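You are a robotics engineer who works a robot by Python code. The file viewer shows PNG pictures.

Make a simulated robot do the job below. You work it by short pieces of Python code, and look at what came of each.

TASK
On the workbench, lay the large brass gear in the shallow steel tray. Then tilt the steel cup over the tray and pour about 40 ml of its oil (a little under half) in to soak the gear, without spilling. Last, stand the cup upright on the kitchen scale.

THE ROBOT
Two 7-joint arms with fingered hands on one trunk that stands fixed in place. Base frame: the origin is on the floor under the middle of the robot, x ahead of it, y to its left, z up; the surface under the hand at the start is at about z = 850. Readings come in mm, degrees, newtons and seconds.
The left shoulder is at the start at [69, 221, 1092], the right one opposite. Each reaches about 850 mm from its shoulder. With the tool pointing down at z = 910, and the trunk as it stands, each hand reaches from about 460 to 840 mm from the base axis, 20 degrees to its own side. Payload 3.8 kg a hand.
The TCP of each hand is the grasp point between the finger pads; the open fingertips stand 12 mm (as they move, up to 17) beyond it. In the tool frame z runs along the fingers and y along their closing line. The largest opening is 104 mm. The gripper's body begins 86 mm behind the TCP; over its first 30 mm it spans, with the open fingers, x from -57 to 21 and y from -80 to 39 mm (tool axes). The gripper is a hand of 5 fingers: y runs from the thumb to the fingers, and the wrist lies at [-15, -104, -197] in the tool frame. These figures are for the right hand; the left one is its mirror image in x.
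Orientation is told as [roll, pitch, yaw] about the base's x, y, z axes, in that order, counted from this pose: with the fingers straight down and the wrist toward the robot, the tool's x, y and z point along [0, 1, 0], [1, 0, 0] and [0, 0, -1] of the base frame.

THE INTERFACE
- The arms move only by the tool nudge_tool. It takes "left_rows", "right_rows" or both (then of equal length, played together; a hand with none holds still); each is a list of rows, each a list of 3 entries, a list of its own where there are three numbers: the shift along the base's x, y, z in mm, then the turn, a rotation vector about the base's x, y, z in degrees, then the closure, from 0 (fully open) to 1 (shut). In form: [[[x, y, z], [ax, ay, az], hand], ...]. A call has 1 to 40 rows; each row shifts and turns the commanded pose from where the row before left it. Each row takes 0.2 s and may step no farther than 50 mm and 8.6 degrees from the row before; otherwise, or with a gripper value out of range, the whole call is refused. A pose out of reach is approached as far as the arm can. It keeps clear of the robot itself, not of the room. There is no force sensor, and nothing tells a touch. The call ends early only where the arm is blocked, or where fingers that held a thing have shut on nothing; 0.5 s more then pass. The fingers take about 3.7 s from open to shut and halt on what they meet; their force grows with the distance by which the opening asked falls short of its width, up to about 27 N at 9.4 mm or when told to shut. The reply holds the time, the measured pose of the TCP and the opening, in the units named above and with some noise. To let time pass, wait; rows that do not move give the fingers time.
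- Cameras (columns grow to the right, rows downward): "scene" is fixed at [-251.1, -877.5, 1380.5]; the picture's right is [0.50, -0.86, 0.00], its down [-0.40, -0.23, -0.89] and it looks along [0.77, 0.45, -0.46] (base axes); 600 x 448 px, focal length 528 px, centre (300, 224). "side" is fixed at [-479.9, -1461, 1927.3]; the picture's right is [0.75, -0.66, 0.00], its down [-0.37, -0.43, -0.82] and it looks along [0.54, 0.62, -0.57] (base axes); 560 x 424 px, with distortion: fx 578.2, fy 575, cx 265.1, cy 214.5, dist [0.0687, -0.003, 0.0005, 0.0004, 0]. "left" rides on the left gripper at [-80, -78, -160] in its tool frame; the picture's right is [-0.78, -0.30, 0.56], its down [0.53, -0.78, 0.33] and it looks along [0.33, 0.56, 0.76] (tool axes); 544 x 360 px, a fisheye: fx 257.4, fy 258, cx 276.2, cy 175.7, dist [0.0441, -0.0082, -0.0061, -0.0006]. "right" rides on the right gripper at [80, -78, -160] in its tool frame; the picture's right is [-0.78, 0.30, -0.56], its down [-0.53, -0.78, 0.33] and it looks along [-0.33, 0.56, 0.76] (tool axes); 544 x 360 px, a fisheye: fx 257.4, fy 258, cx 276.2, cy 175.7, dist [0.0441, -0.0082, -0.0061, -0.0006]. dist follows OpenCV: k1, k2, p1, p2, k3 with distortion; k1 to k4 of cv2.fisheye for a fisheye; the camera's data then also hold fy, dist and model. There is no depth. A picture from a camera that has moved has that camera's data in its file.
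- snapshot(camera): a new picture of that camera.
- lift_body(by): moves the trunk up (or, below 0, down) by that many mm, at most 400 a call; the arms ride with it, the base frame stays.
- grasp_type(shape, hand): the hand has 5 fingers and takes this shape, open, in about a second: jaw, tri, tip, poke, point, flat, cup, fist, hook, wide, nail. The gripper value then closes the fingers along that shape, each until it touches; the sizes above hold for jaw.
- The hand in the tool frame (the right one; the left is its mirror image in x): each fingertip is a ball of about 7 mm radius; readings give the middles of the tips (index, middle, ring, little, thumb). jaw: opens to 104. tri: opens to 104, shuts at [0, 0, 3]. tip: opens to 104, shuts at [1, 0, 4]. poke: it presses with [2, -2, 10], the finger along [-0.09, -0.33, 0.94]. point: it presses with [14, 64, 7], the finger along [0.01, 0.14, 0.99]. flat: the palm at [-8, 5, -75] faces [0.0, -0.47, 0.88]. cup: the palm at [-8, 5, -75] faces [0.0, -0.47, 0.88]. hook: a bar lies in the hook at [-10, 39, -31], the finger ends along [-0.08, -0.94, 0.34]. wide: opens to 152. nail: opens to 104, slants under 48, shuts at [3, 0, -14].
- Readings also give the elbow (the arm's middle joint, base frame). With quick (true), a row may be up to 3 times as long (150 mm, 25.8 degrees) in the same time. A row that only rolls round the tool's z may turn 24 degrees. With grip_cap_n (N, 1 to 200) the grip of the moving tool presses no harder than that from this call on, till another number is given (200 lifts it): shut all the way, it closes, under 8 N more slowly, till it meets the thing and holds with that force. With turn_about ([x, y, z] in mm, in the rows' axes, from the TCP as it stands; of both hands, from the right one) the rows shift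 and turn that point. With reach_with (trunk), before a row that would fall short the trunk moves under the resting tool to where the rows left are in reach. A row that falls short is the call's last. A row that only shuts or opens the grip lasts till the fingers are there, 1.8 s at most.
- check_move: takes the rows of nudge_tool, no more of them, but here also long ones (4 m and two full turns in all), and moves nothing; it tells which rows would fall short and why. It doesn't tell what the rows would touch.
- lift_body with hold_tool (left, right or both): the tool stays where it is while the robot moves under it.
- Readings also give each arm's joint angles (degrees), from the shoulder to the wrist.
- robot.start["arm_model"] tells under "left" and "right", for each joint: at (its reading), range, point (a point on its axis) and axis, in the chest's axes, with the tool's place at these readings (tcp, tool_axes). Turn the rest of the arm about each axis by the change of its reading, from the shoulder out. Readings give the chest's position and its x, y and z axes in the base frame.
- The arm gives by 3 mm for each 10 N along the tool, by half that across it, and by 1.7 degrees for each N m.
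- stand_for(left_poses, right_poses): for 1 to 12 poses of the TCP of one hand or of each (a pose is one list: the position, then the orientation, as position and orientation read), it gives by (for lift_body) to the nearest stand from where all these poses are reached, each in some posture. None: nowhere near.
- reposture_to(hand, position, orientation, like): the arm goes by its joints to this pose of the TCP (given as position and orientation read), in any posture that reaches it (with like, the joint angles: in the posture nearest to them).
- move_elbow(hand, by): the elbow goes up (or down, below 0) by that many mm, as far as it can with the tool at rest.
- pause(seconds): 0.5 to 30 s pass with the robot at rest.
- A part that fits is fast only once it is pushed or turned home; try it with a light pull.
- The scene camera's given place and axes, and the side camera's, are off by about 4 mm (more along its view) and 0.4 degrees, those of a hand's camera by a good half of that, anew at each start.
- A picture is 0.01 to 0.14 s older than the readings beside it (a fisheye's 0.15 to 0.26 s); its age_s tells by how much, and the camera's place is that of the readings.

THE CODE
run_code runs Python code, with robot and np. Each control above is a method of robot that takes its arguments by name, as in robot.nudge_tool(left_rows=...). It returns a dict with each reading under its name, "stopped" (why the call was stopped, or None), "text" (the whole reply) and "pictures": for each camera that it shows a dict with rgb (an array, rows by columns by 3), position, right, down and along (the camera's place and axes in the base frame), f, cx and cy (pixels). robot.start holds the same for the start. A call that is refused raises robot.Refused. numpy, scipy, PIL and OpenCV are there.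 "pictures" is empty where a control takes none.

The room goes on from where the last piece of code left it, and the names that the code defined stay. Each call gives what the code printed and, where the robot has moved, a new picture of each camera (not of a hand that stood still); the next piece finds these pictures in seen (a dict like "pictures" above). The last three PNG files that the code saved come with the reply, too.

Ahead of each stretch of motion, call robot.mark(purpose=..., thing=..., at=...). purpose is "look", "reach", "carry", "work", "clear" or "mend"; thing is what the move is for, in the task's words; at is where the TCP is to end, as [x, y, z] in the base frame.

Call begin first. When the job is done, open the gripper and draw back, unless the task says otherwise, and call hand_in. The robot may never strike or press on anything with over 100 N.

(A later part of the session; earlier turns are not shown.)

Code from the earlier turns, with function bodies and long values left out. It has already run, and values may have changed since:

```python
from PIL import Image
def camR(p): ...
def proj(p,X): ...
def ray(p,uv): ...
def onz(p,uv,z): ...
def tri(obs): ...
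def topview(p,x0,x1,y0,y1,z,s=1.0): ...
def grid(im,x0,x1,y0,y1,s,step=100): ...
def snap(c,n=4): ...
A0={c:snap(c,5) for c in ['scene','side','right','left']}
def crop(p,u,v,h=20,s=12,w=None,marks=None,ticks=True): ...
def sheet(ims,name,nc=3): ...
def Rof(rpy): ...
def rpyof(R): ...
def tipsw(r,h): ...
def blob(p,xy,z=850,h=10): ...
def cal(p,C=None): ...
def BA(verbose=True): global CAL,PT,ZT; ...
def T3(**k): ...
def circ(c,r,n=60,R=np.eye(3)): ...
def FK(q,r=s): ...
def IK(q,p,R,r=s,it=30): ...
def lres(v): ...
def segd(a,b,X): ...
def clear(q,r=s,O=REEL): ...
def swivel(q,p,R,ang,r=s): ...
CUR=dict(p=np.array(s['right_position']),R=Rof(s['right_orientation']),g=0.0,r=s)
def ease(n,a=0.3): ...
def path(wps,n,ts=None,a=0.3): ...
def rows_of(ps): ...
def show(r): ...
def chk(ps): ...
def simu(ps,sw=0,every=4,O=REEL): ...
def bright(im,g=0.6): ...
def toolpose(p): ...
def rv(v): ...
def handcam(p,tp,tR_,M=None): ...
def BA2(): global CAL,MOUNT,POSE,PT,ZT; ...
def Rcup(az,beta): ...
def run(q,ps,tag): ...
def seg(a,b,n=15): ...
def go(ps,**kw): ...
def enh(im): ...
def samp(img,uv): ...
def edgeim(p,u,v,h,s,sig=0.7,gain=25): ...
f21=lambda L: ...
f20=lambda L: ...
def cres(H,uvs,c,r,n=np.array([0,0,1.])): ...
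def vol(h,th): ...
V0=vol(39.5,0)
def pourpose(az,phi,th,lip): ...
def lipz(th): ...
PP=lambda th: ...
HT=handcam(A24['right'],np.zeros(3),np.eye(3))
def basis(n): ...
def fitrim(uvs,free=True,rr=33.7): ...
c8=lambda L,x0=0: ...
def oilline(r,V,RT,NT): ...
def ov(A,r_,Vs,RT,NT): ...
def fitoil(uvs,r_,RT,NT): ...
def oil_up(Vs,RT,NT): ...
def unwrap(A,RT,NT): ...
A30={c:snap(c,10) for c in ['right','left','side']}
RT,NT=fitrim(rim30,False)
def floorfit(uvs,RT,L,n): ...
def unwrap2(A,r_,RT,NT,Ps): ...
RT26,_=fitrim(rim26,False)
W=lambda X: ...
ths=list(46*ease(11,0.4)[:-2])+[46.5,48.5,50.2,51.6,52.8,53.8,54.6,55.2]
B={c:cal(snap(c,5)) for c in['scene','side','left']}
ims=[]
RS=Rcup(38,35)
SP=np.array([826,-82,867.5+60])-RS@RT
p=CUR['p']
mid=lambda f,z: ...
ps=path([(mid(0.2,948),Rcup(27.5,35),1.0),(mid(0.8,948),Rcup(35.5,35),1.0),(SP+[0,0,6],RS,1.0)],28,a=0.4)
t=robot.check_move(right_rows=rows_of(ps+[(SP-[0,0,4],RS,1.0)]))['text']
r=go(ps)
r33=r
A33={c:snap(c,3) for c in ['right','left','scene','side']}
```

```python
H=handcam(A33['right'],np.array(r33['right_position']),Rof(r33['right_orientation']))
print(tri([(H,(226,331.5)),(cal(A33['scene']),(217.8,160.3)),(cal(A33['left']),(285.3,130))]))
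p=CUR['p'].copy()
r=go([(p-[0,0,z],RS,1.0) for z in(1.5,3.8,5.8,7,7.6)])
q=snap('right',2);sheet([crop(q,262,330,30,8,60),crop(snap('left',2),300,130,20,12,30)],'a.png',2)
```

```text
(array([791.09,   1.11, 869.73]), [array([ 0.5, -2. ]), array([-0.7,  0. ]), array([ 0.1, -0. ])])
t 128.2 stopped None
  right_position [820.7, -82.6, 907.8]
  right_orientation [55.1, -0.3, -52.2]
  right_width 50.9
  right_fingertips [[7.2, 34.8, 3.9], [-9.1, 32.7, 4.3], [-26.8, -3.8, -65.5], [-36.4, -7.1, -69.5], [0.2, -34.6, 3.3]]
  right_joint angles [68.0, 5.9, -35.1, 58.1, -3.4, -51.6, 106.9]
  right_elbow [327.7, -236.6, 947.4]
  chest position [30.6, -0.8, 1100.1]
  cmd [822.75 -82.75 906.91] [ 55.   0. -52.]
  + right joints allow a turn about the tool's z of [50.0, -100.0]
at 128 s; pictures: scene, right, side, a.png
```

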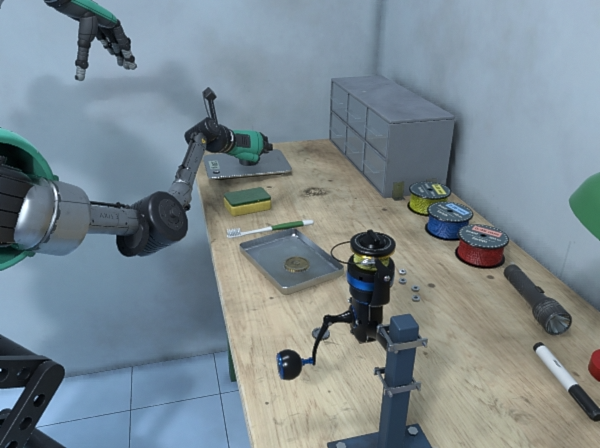

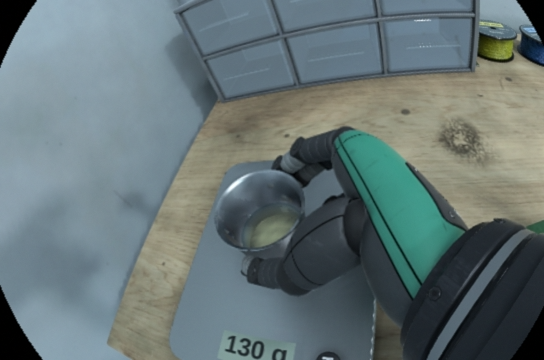

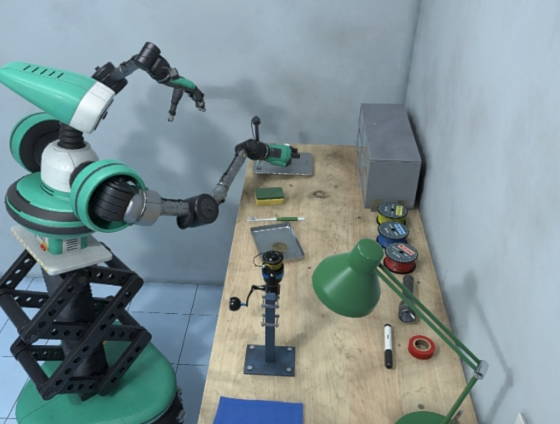

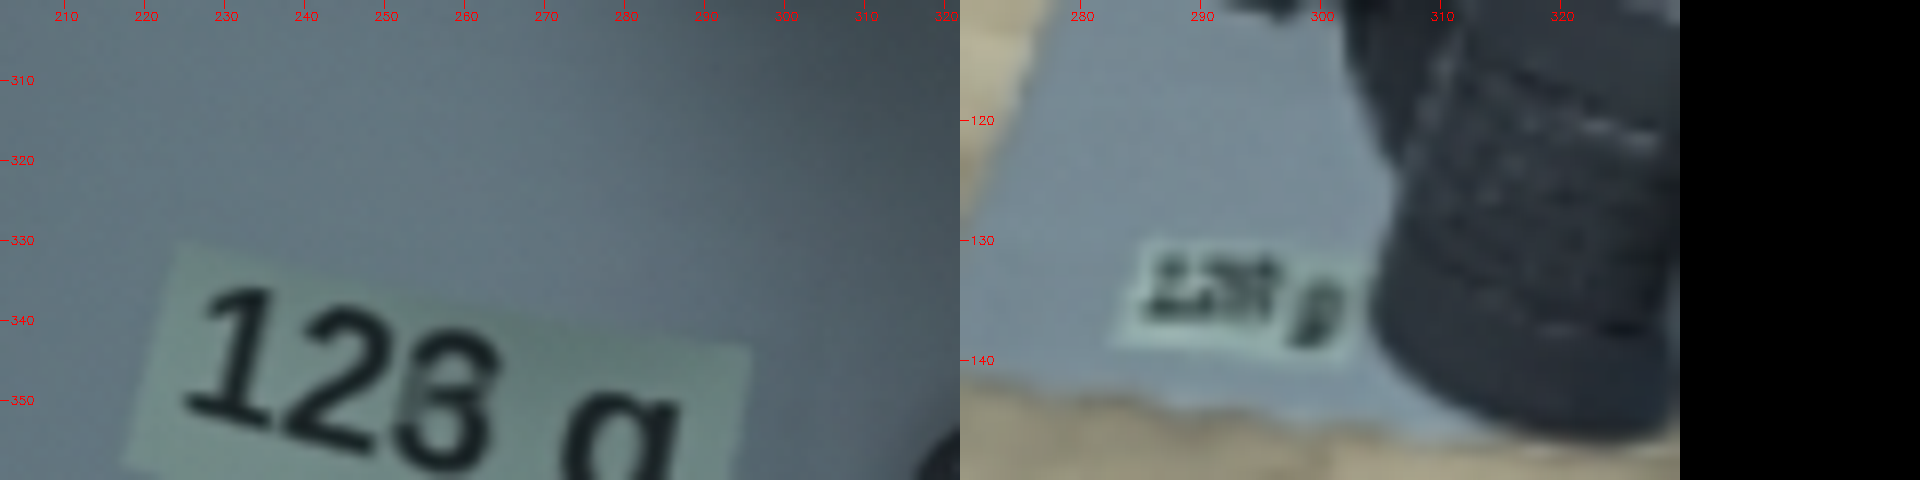

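```python
p=CUR['p'].copy();end=p-RS[:,2]*115+[-25,-50,0]
robot.mark(purpose='clear',thing='steel cup',at=[float(x) for x in end.round()])
r=go([(p,RS,0.2)])
ps=path([(p-RS[:,2]*60,RS,0.0),(end,RS,0.0)],11,a=0.4)
r=go(ps)
F={c:snap(c,4) for c in ['right','left','scene','side']}
sheet([crop(F['right'],220,200,120,4,120,ticks=False),crop(F['scene'],290,250,60,8,70,ticks=False)],'a.png',2)
sheet([np.array(Image.fromarray(A[c]['rgb']).resize((900,675))) for c in('scene','side') for A in(A0,F)],'b.png',2)
```

```text
t 129.8 stopped None
  right_position [820.8, -82.7, 908.2]
  right_orientation [55.1, -0.2, -52.2]
  right_width 85.0
  right_fingertips [[7.9, 47.5, 4.6], [-7.6, 47.9, 3.8], [-25.5, -6.8, -55.8], [-35.6, -9.6, -63.2], [-0.4, -50.0, 3.3]]
  right_joint angles [68.0, 5.8, -35.1, 57.9, -3.4, -51.6, 107.0]
  right_elbow [327.7, -236.6, 947.4]
  chest position [30.6, -0.8, 1100.1]
  cmd [822.75 -82.75 906.91] [ 55.   0. -52.]
  + right joints allow a turn about the tool's z of [50.0, -100.0]
t 132.4 stopped None
  right_position [722.8, -190.7, 973.8]
  right_orientation [55.1, -0.2, -52.2]
  right_width 100.3
  right_fingertips [[8.3, 58.6, 2.5], [-7.7, 58.9, 3.5], [-25.5, -6.8, -55.8], [-35.6, -9.6, -63.2], [-0.2, -59.5, 2.1]]
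  right_joint angles [53.7, 26.7, -24.9, 97.4, 10.4, -69.1, 98.7]
  right_elbow [268.5, -341.6, 912.7]
  chest position [29.5, -0.2, 1099.7]
  cmd [ 723.52 -190.75  972.87] [ 55.   0. -52.]
  + right joints allow a turn about the tool's z of [130.0, -360.0]
at 132 s; pictures: scene, right, side, b.png
```

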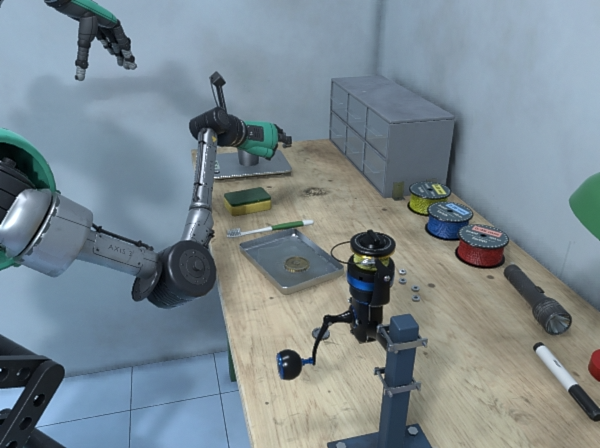

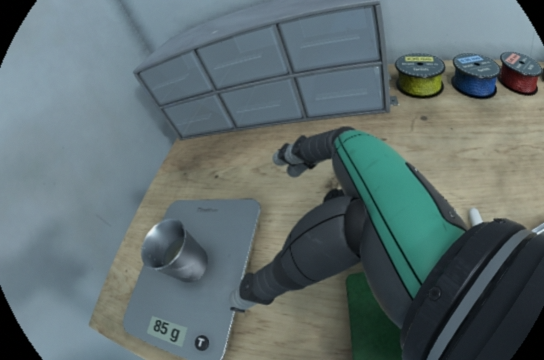

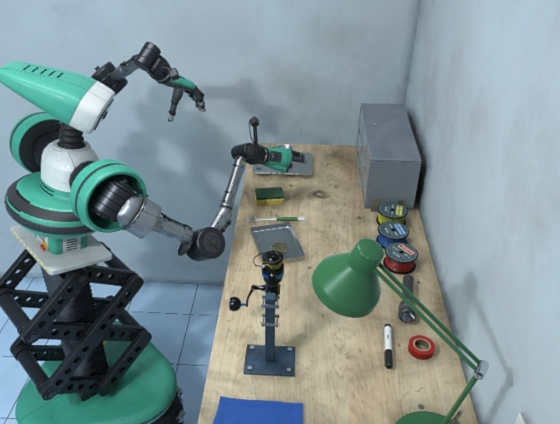

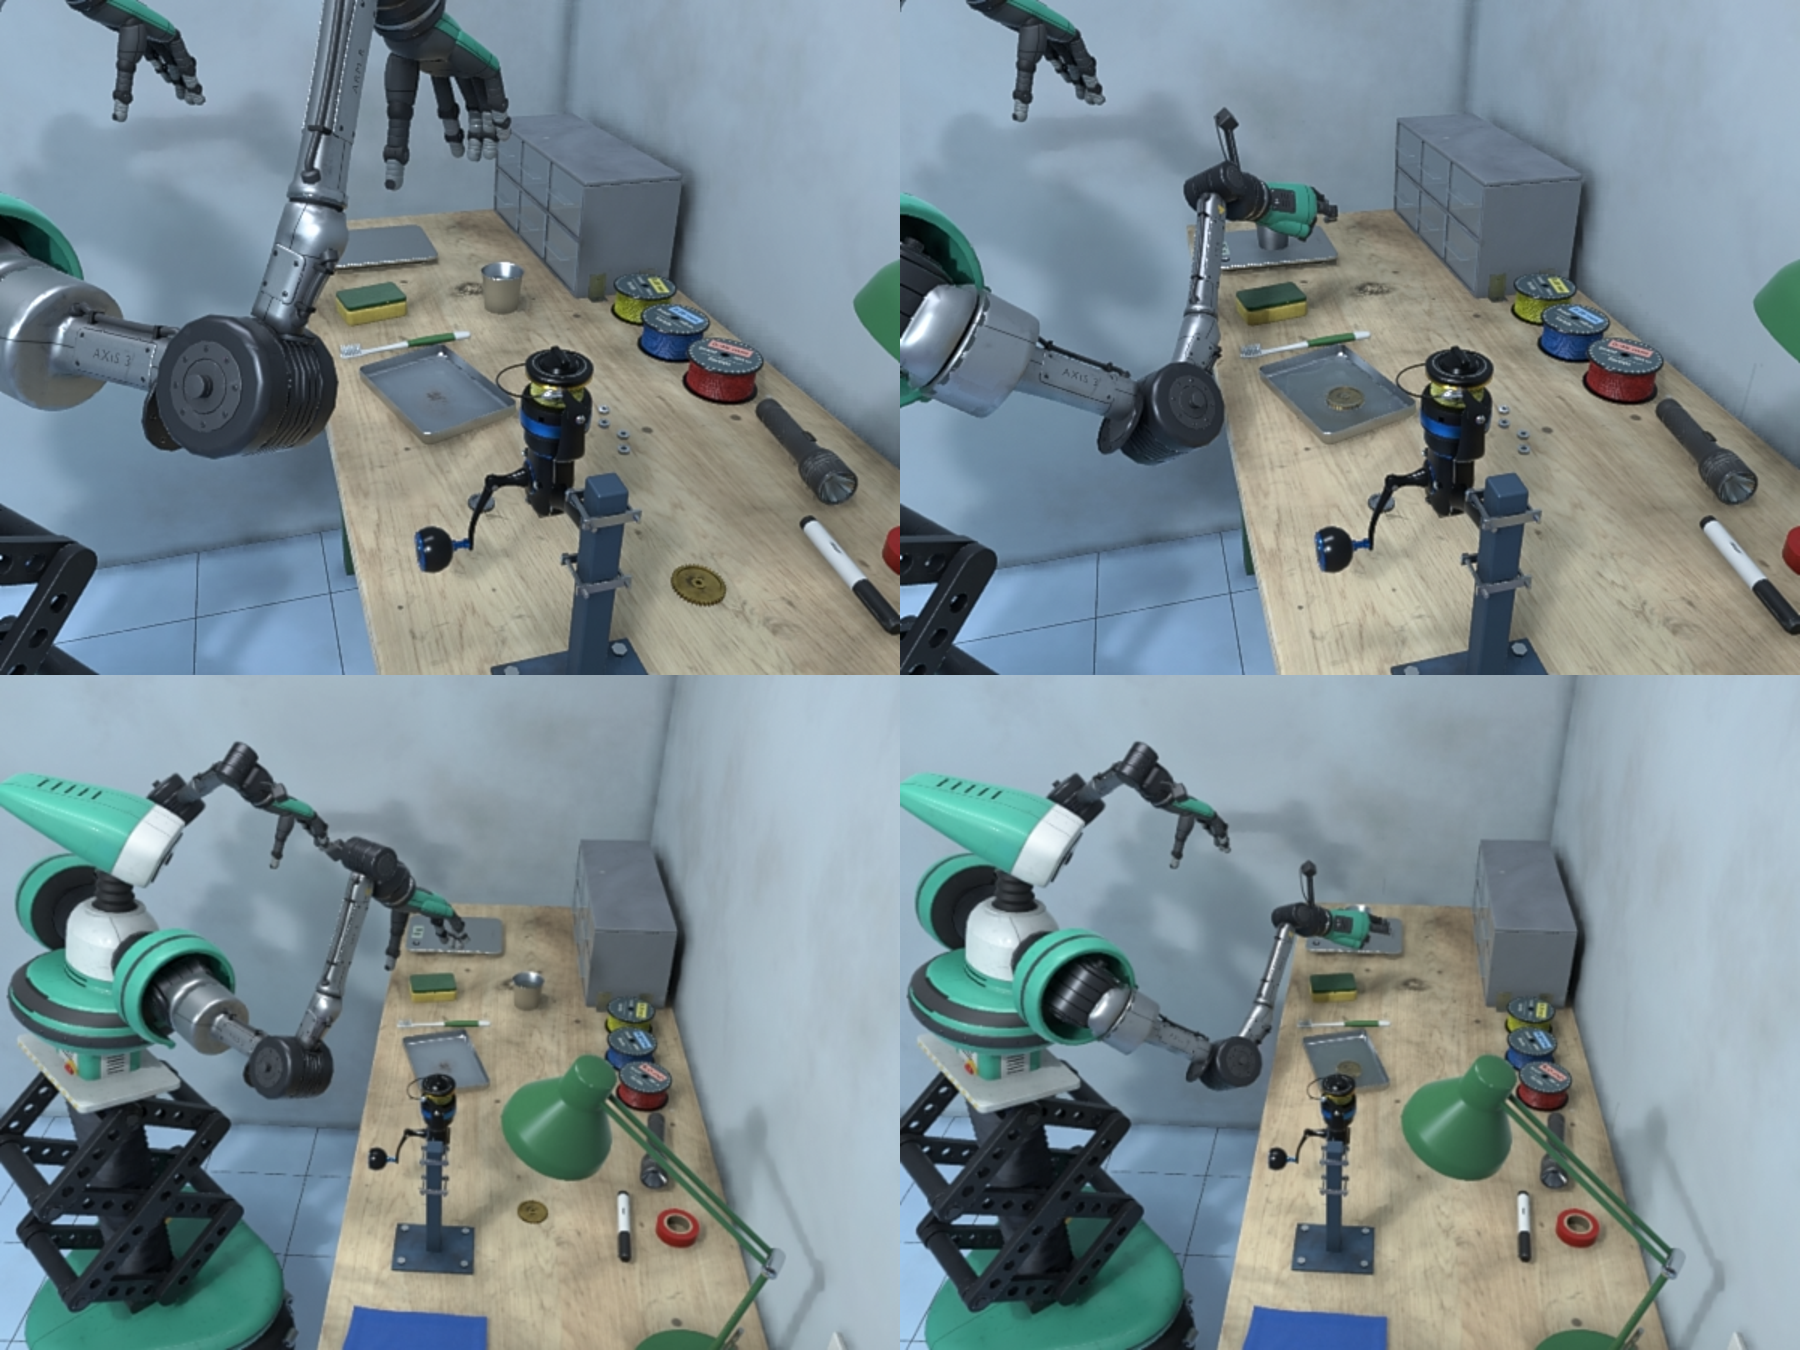

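View /workdir/runs/start0/b.png

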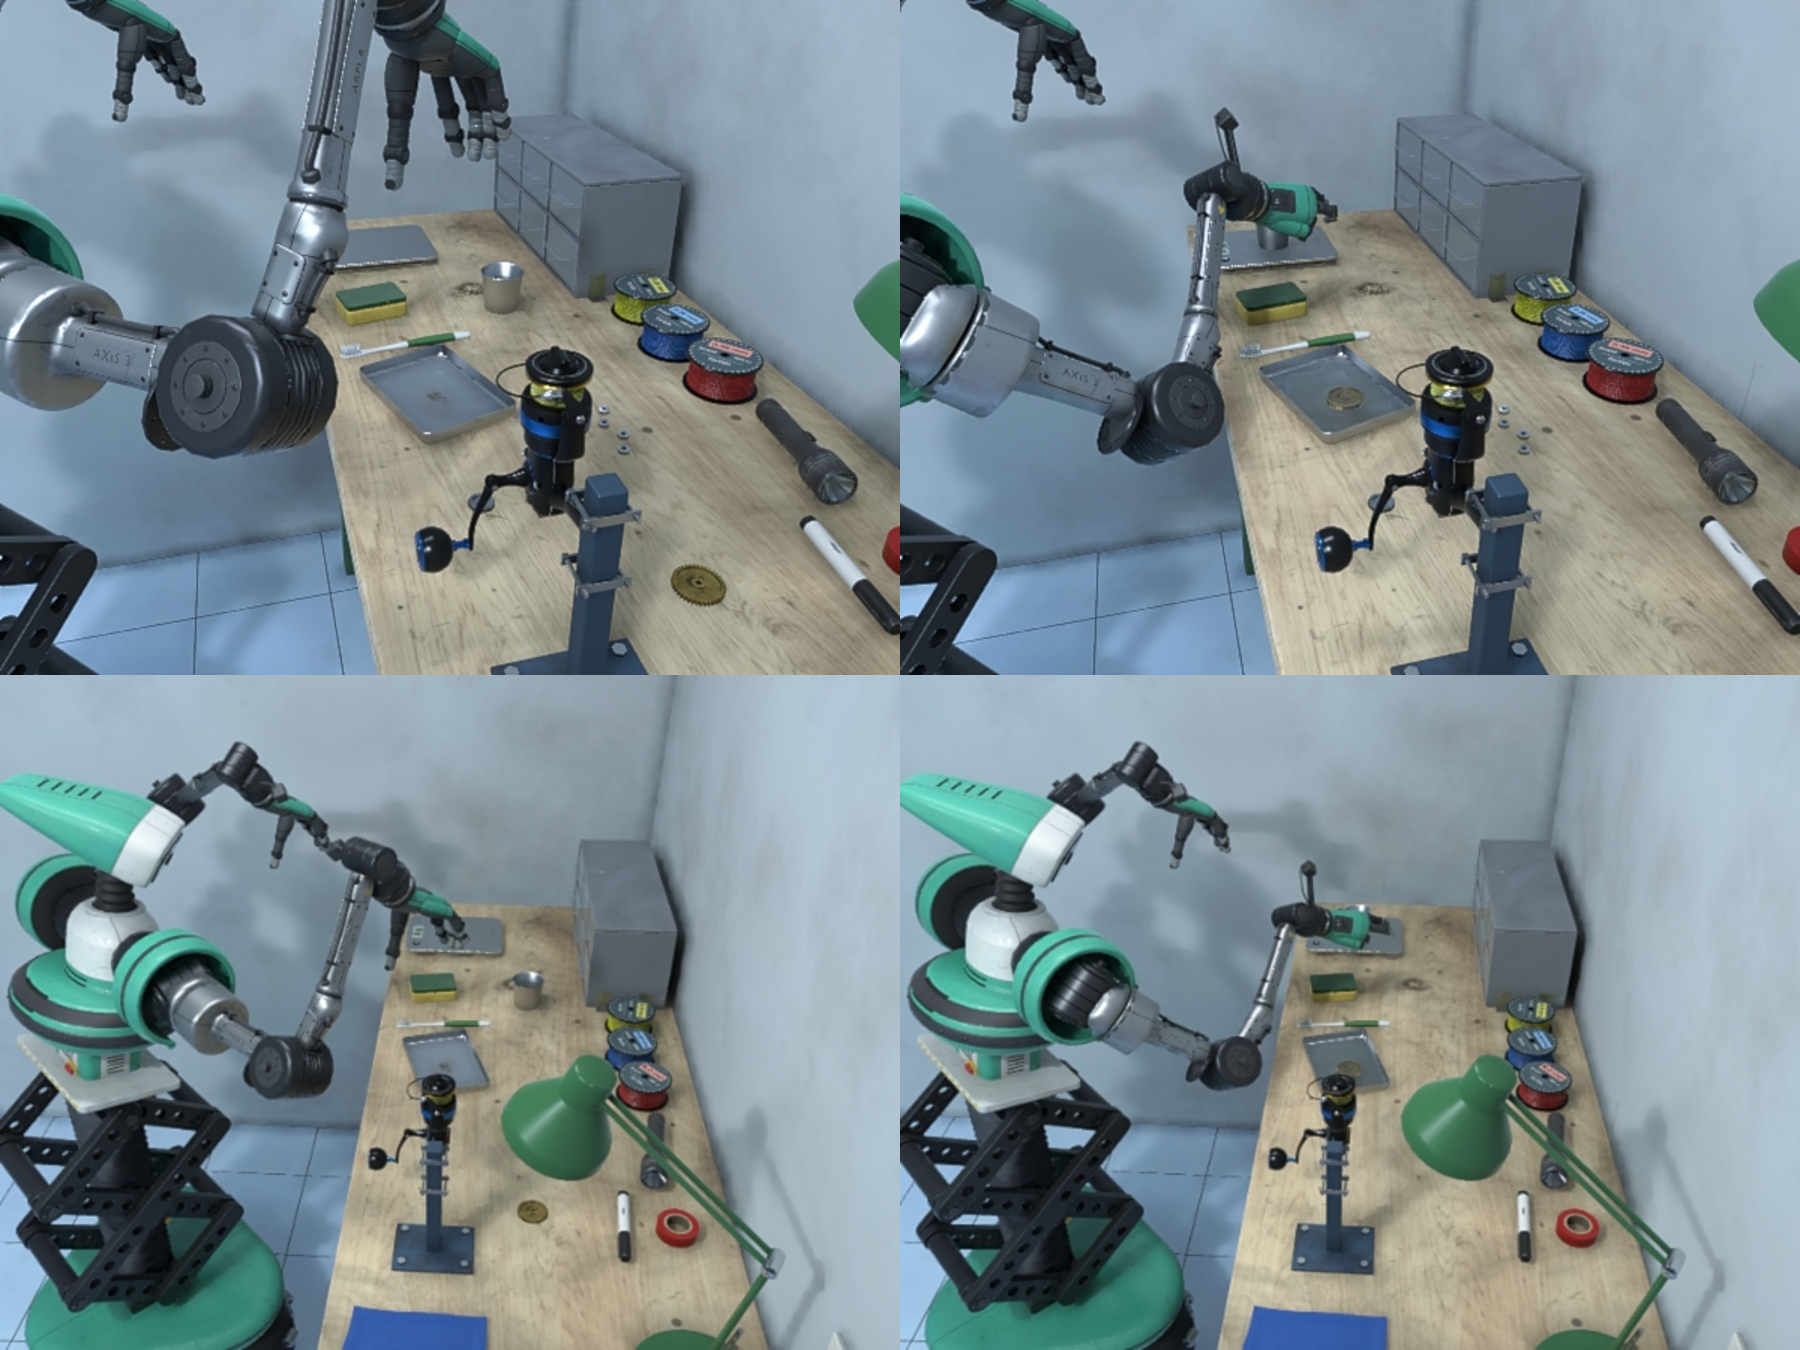

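Request:
hand_in()

```text
Handed in.
```

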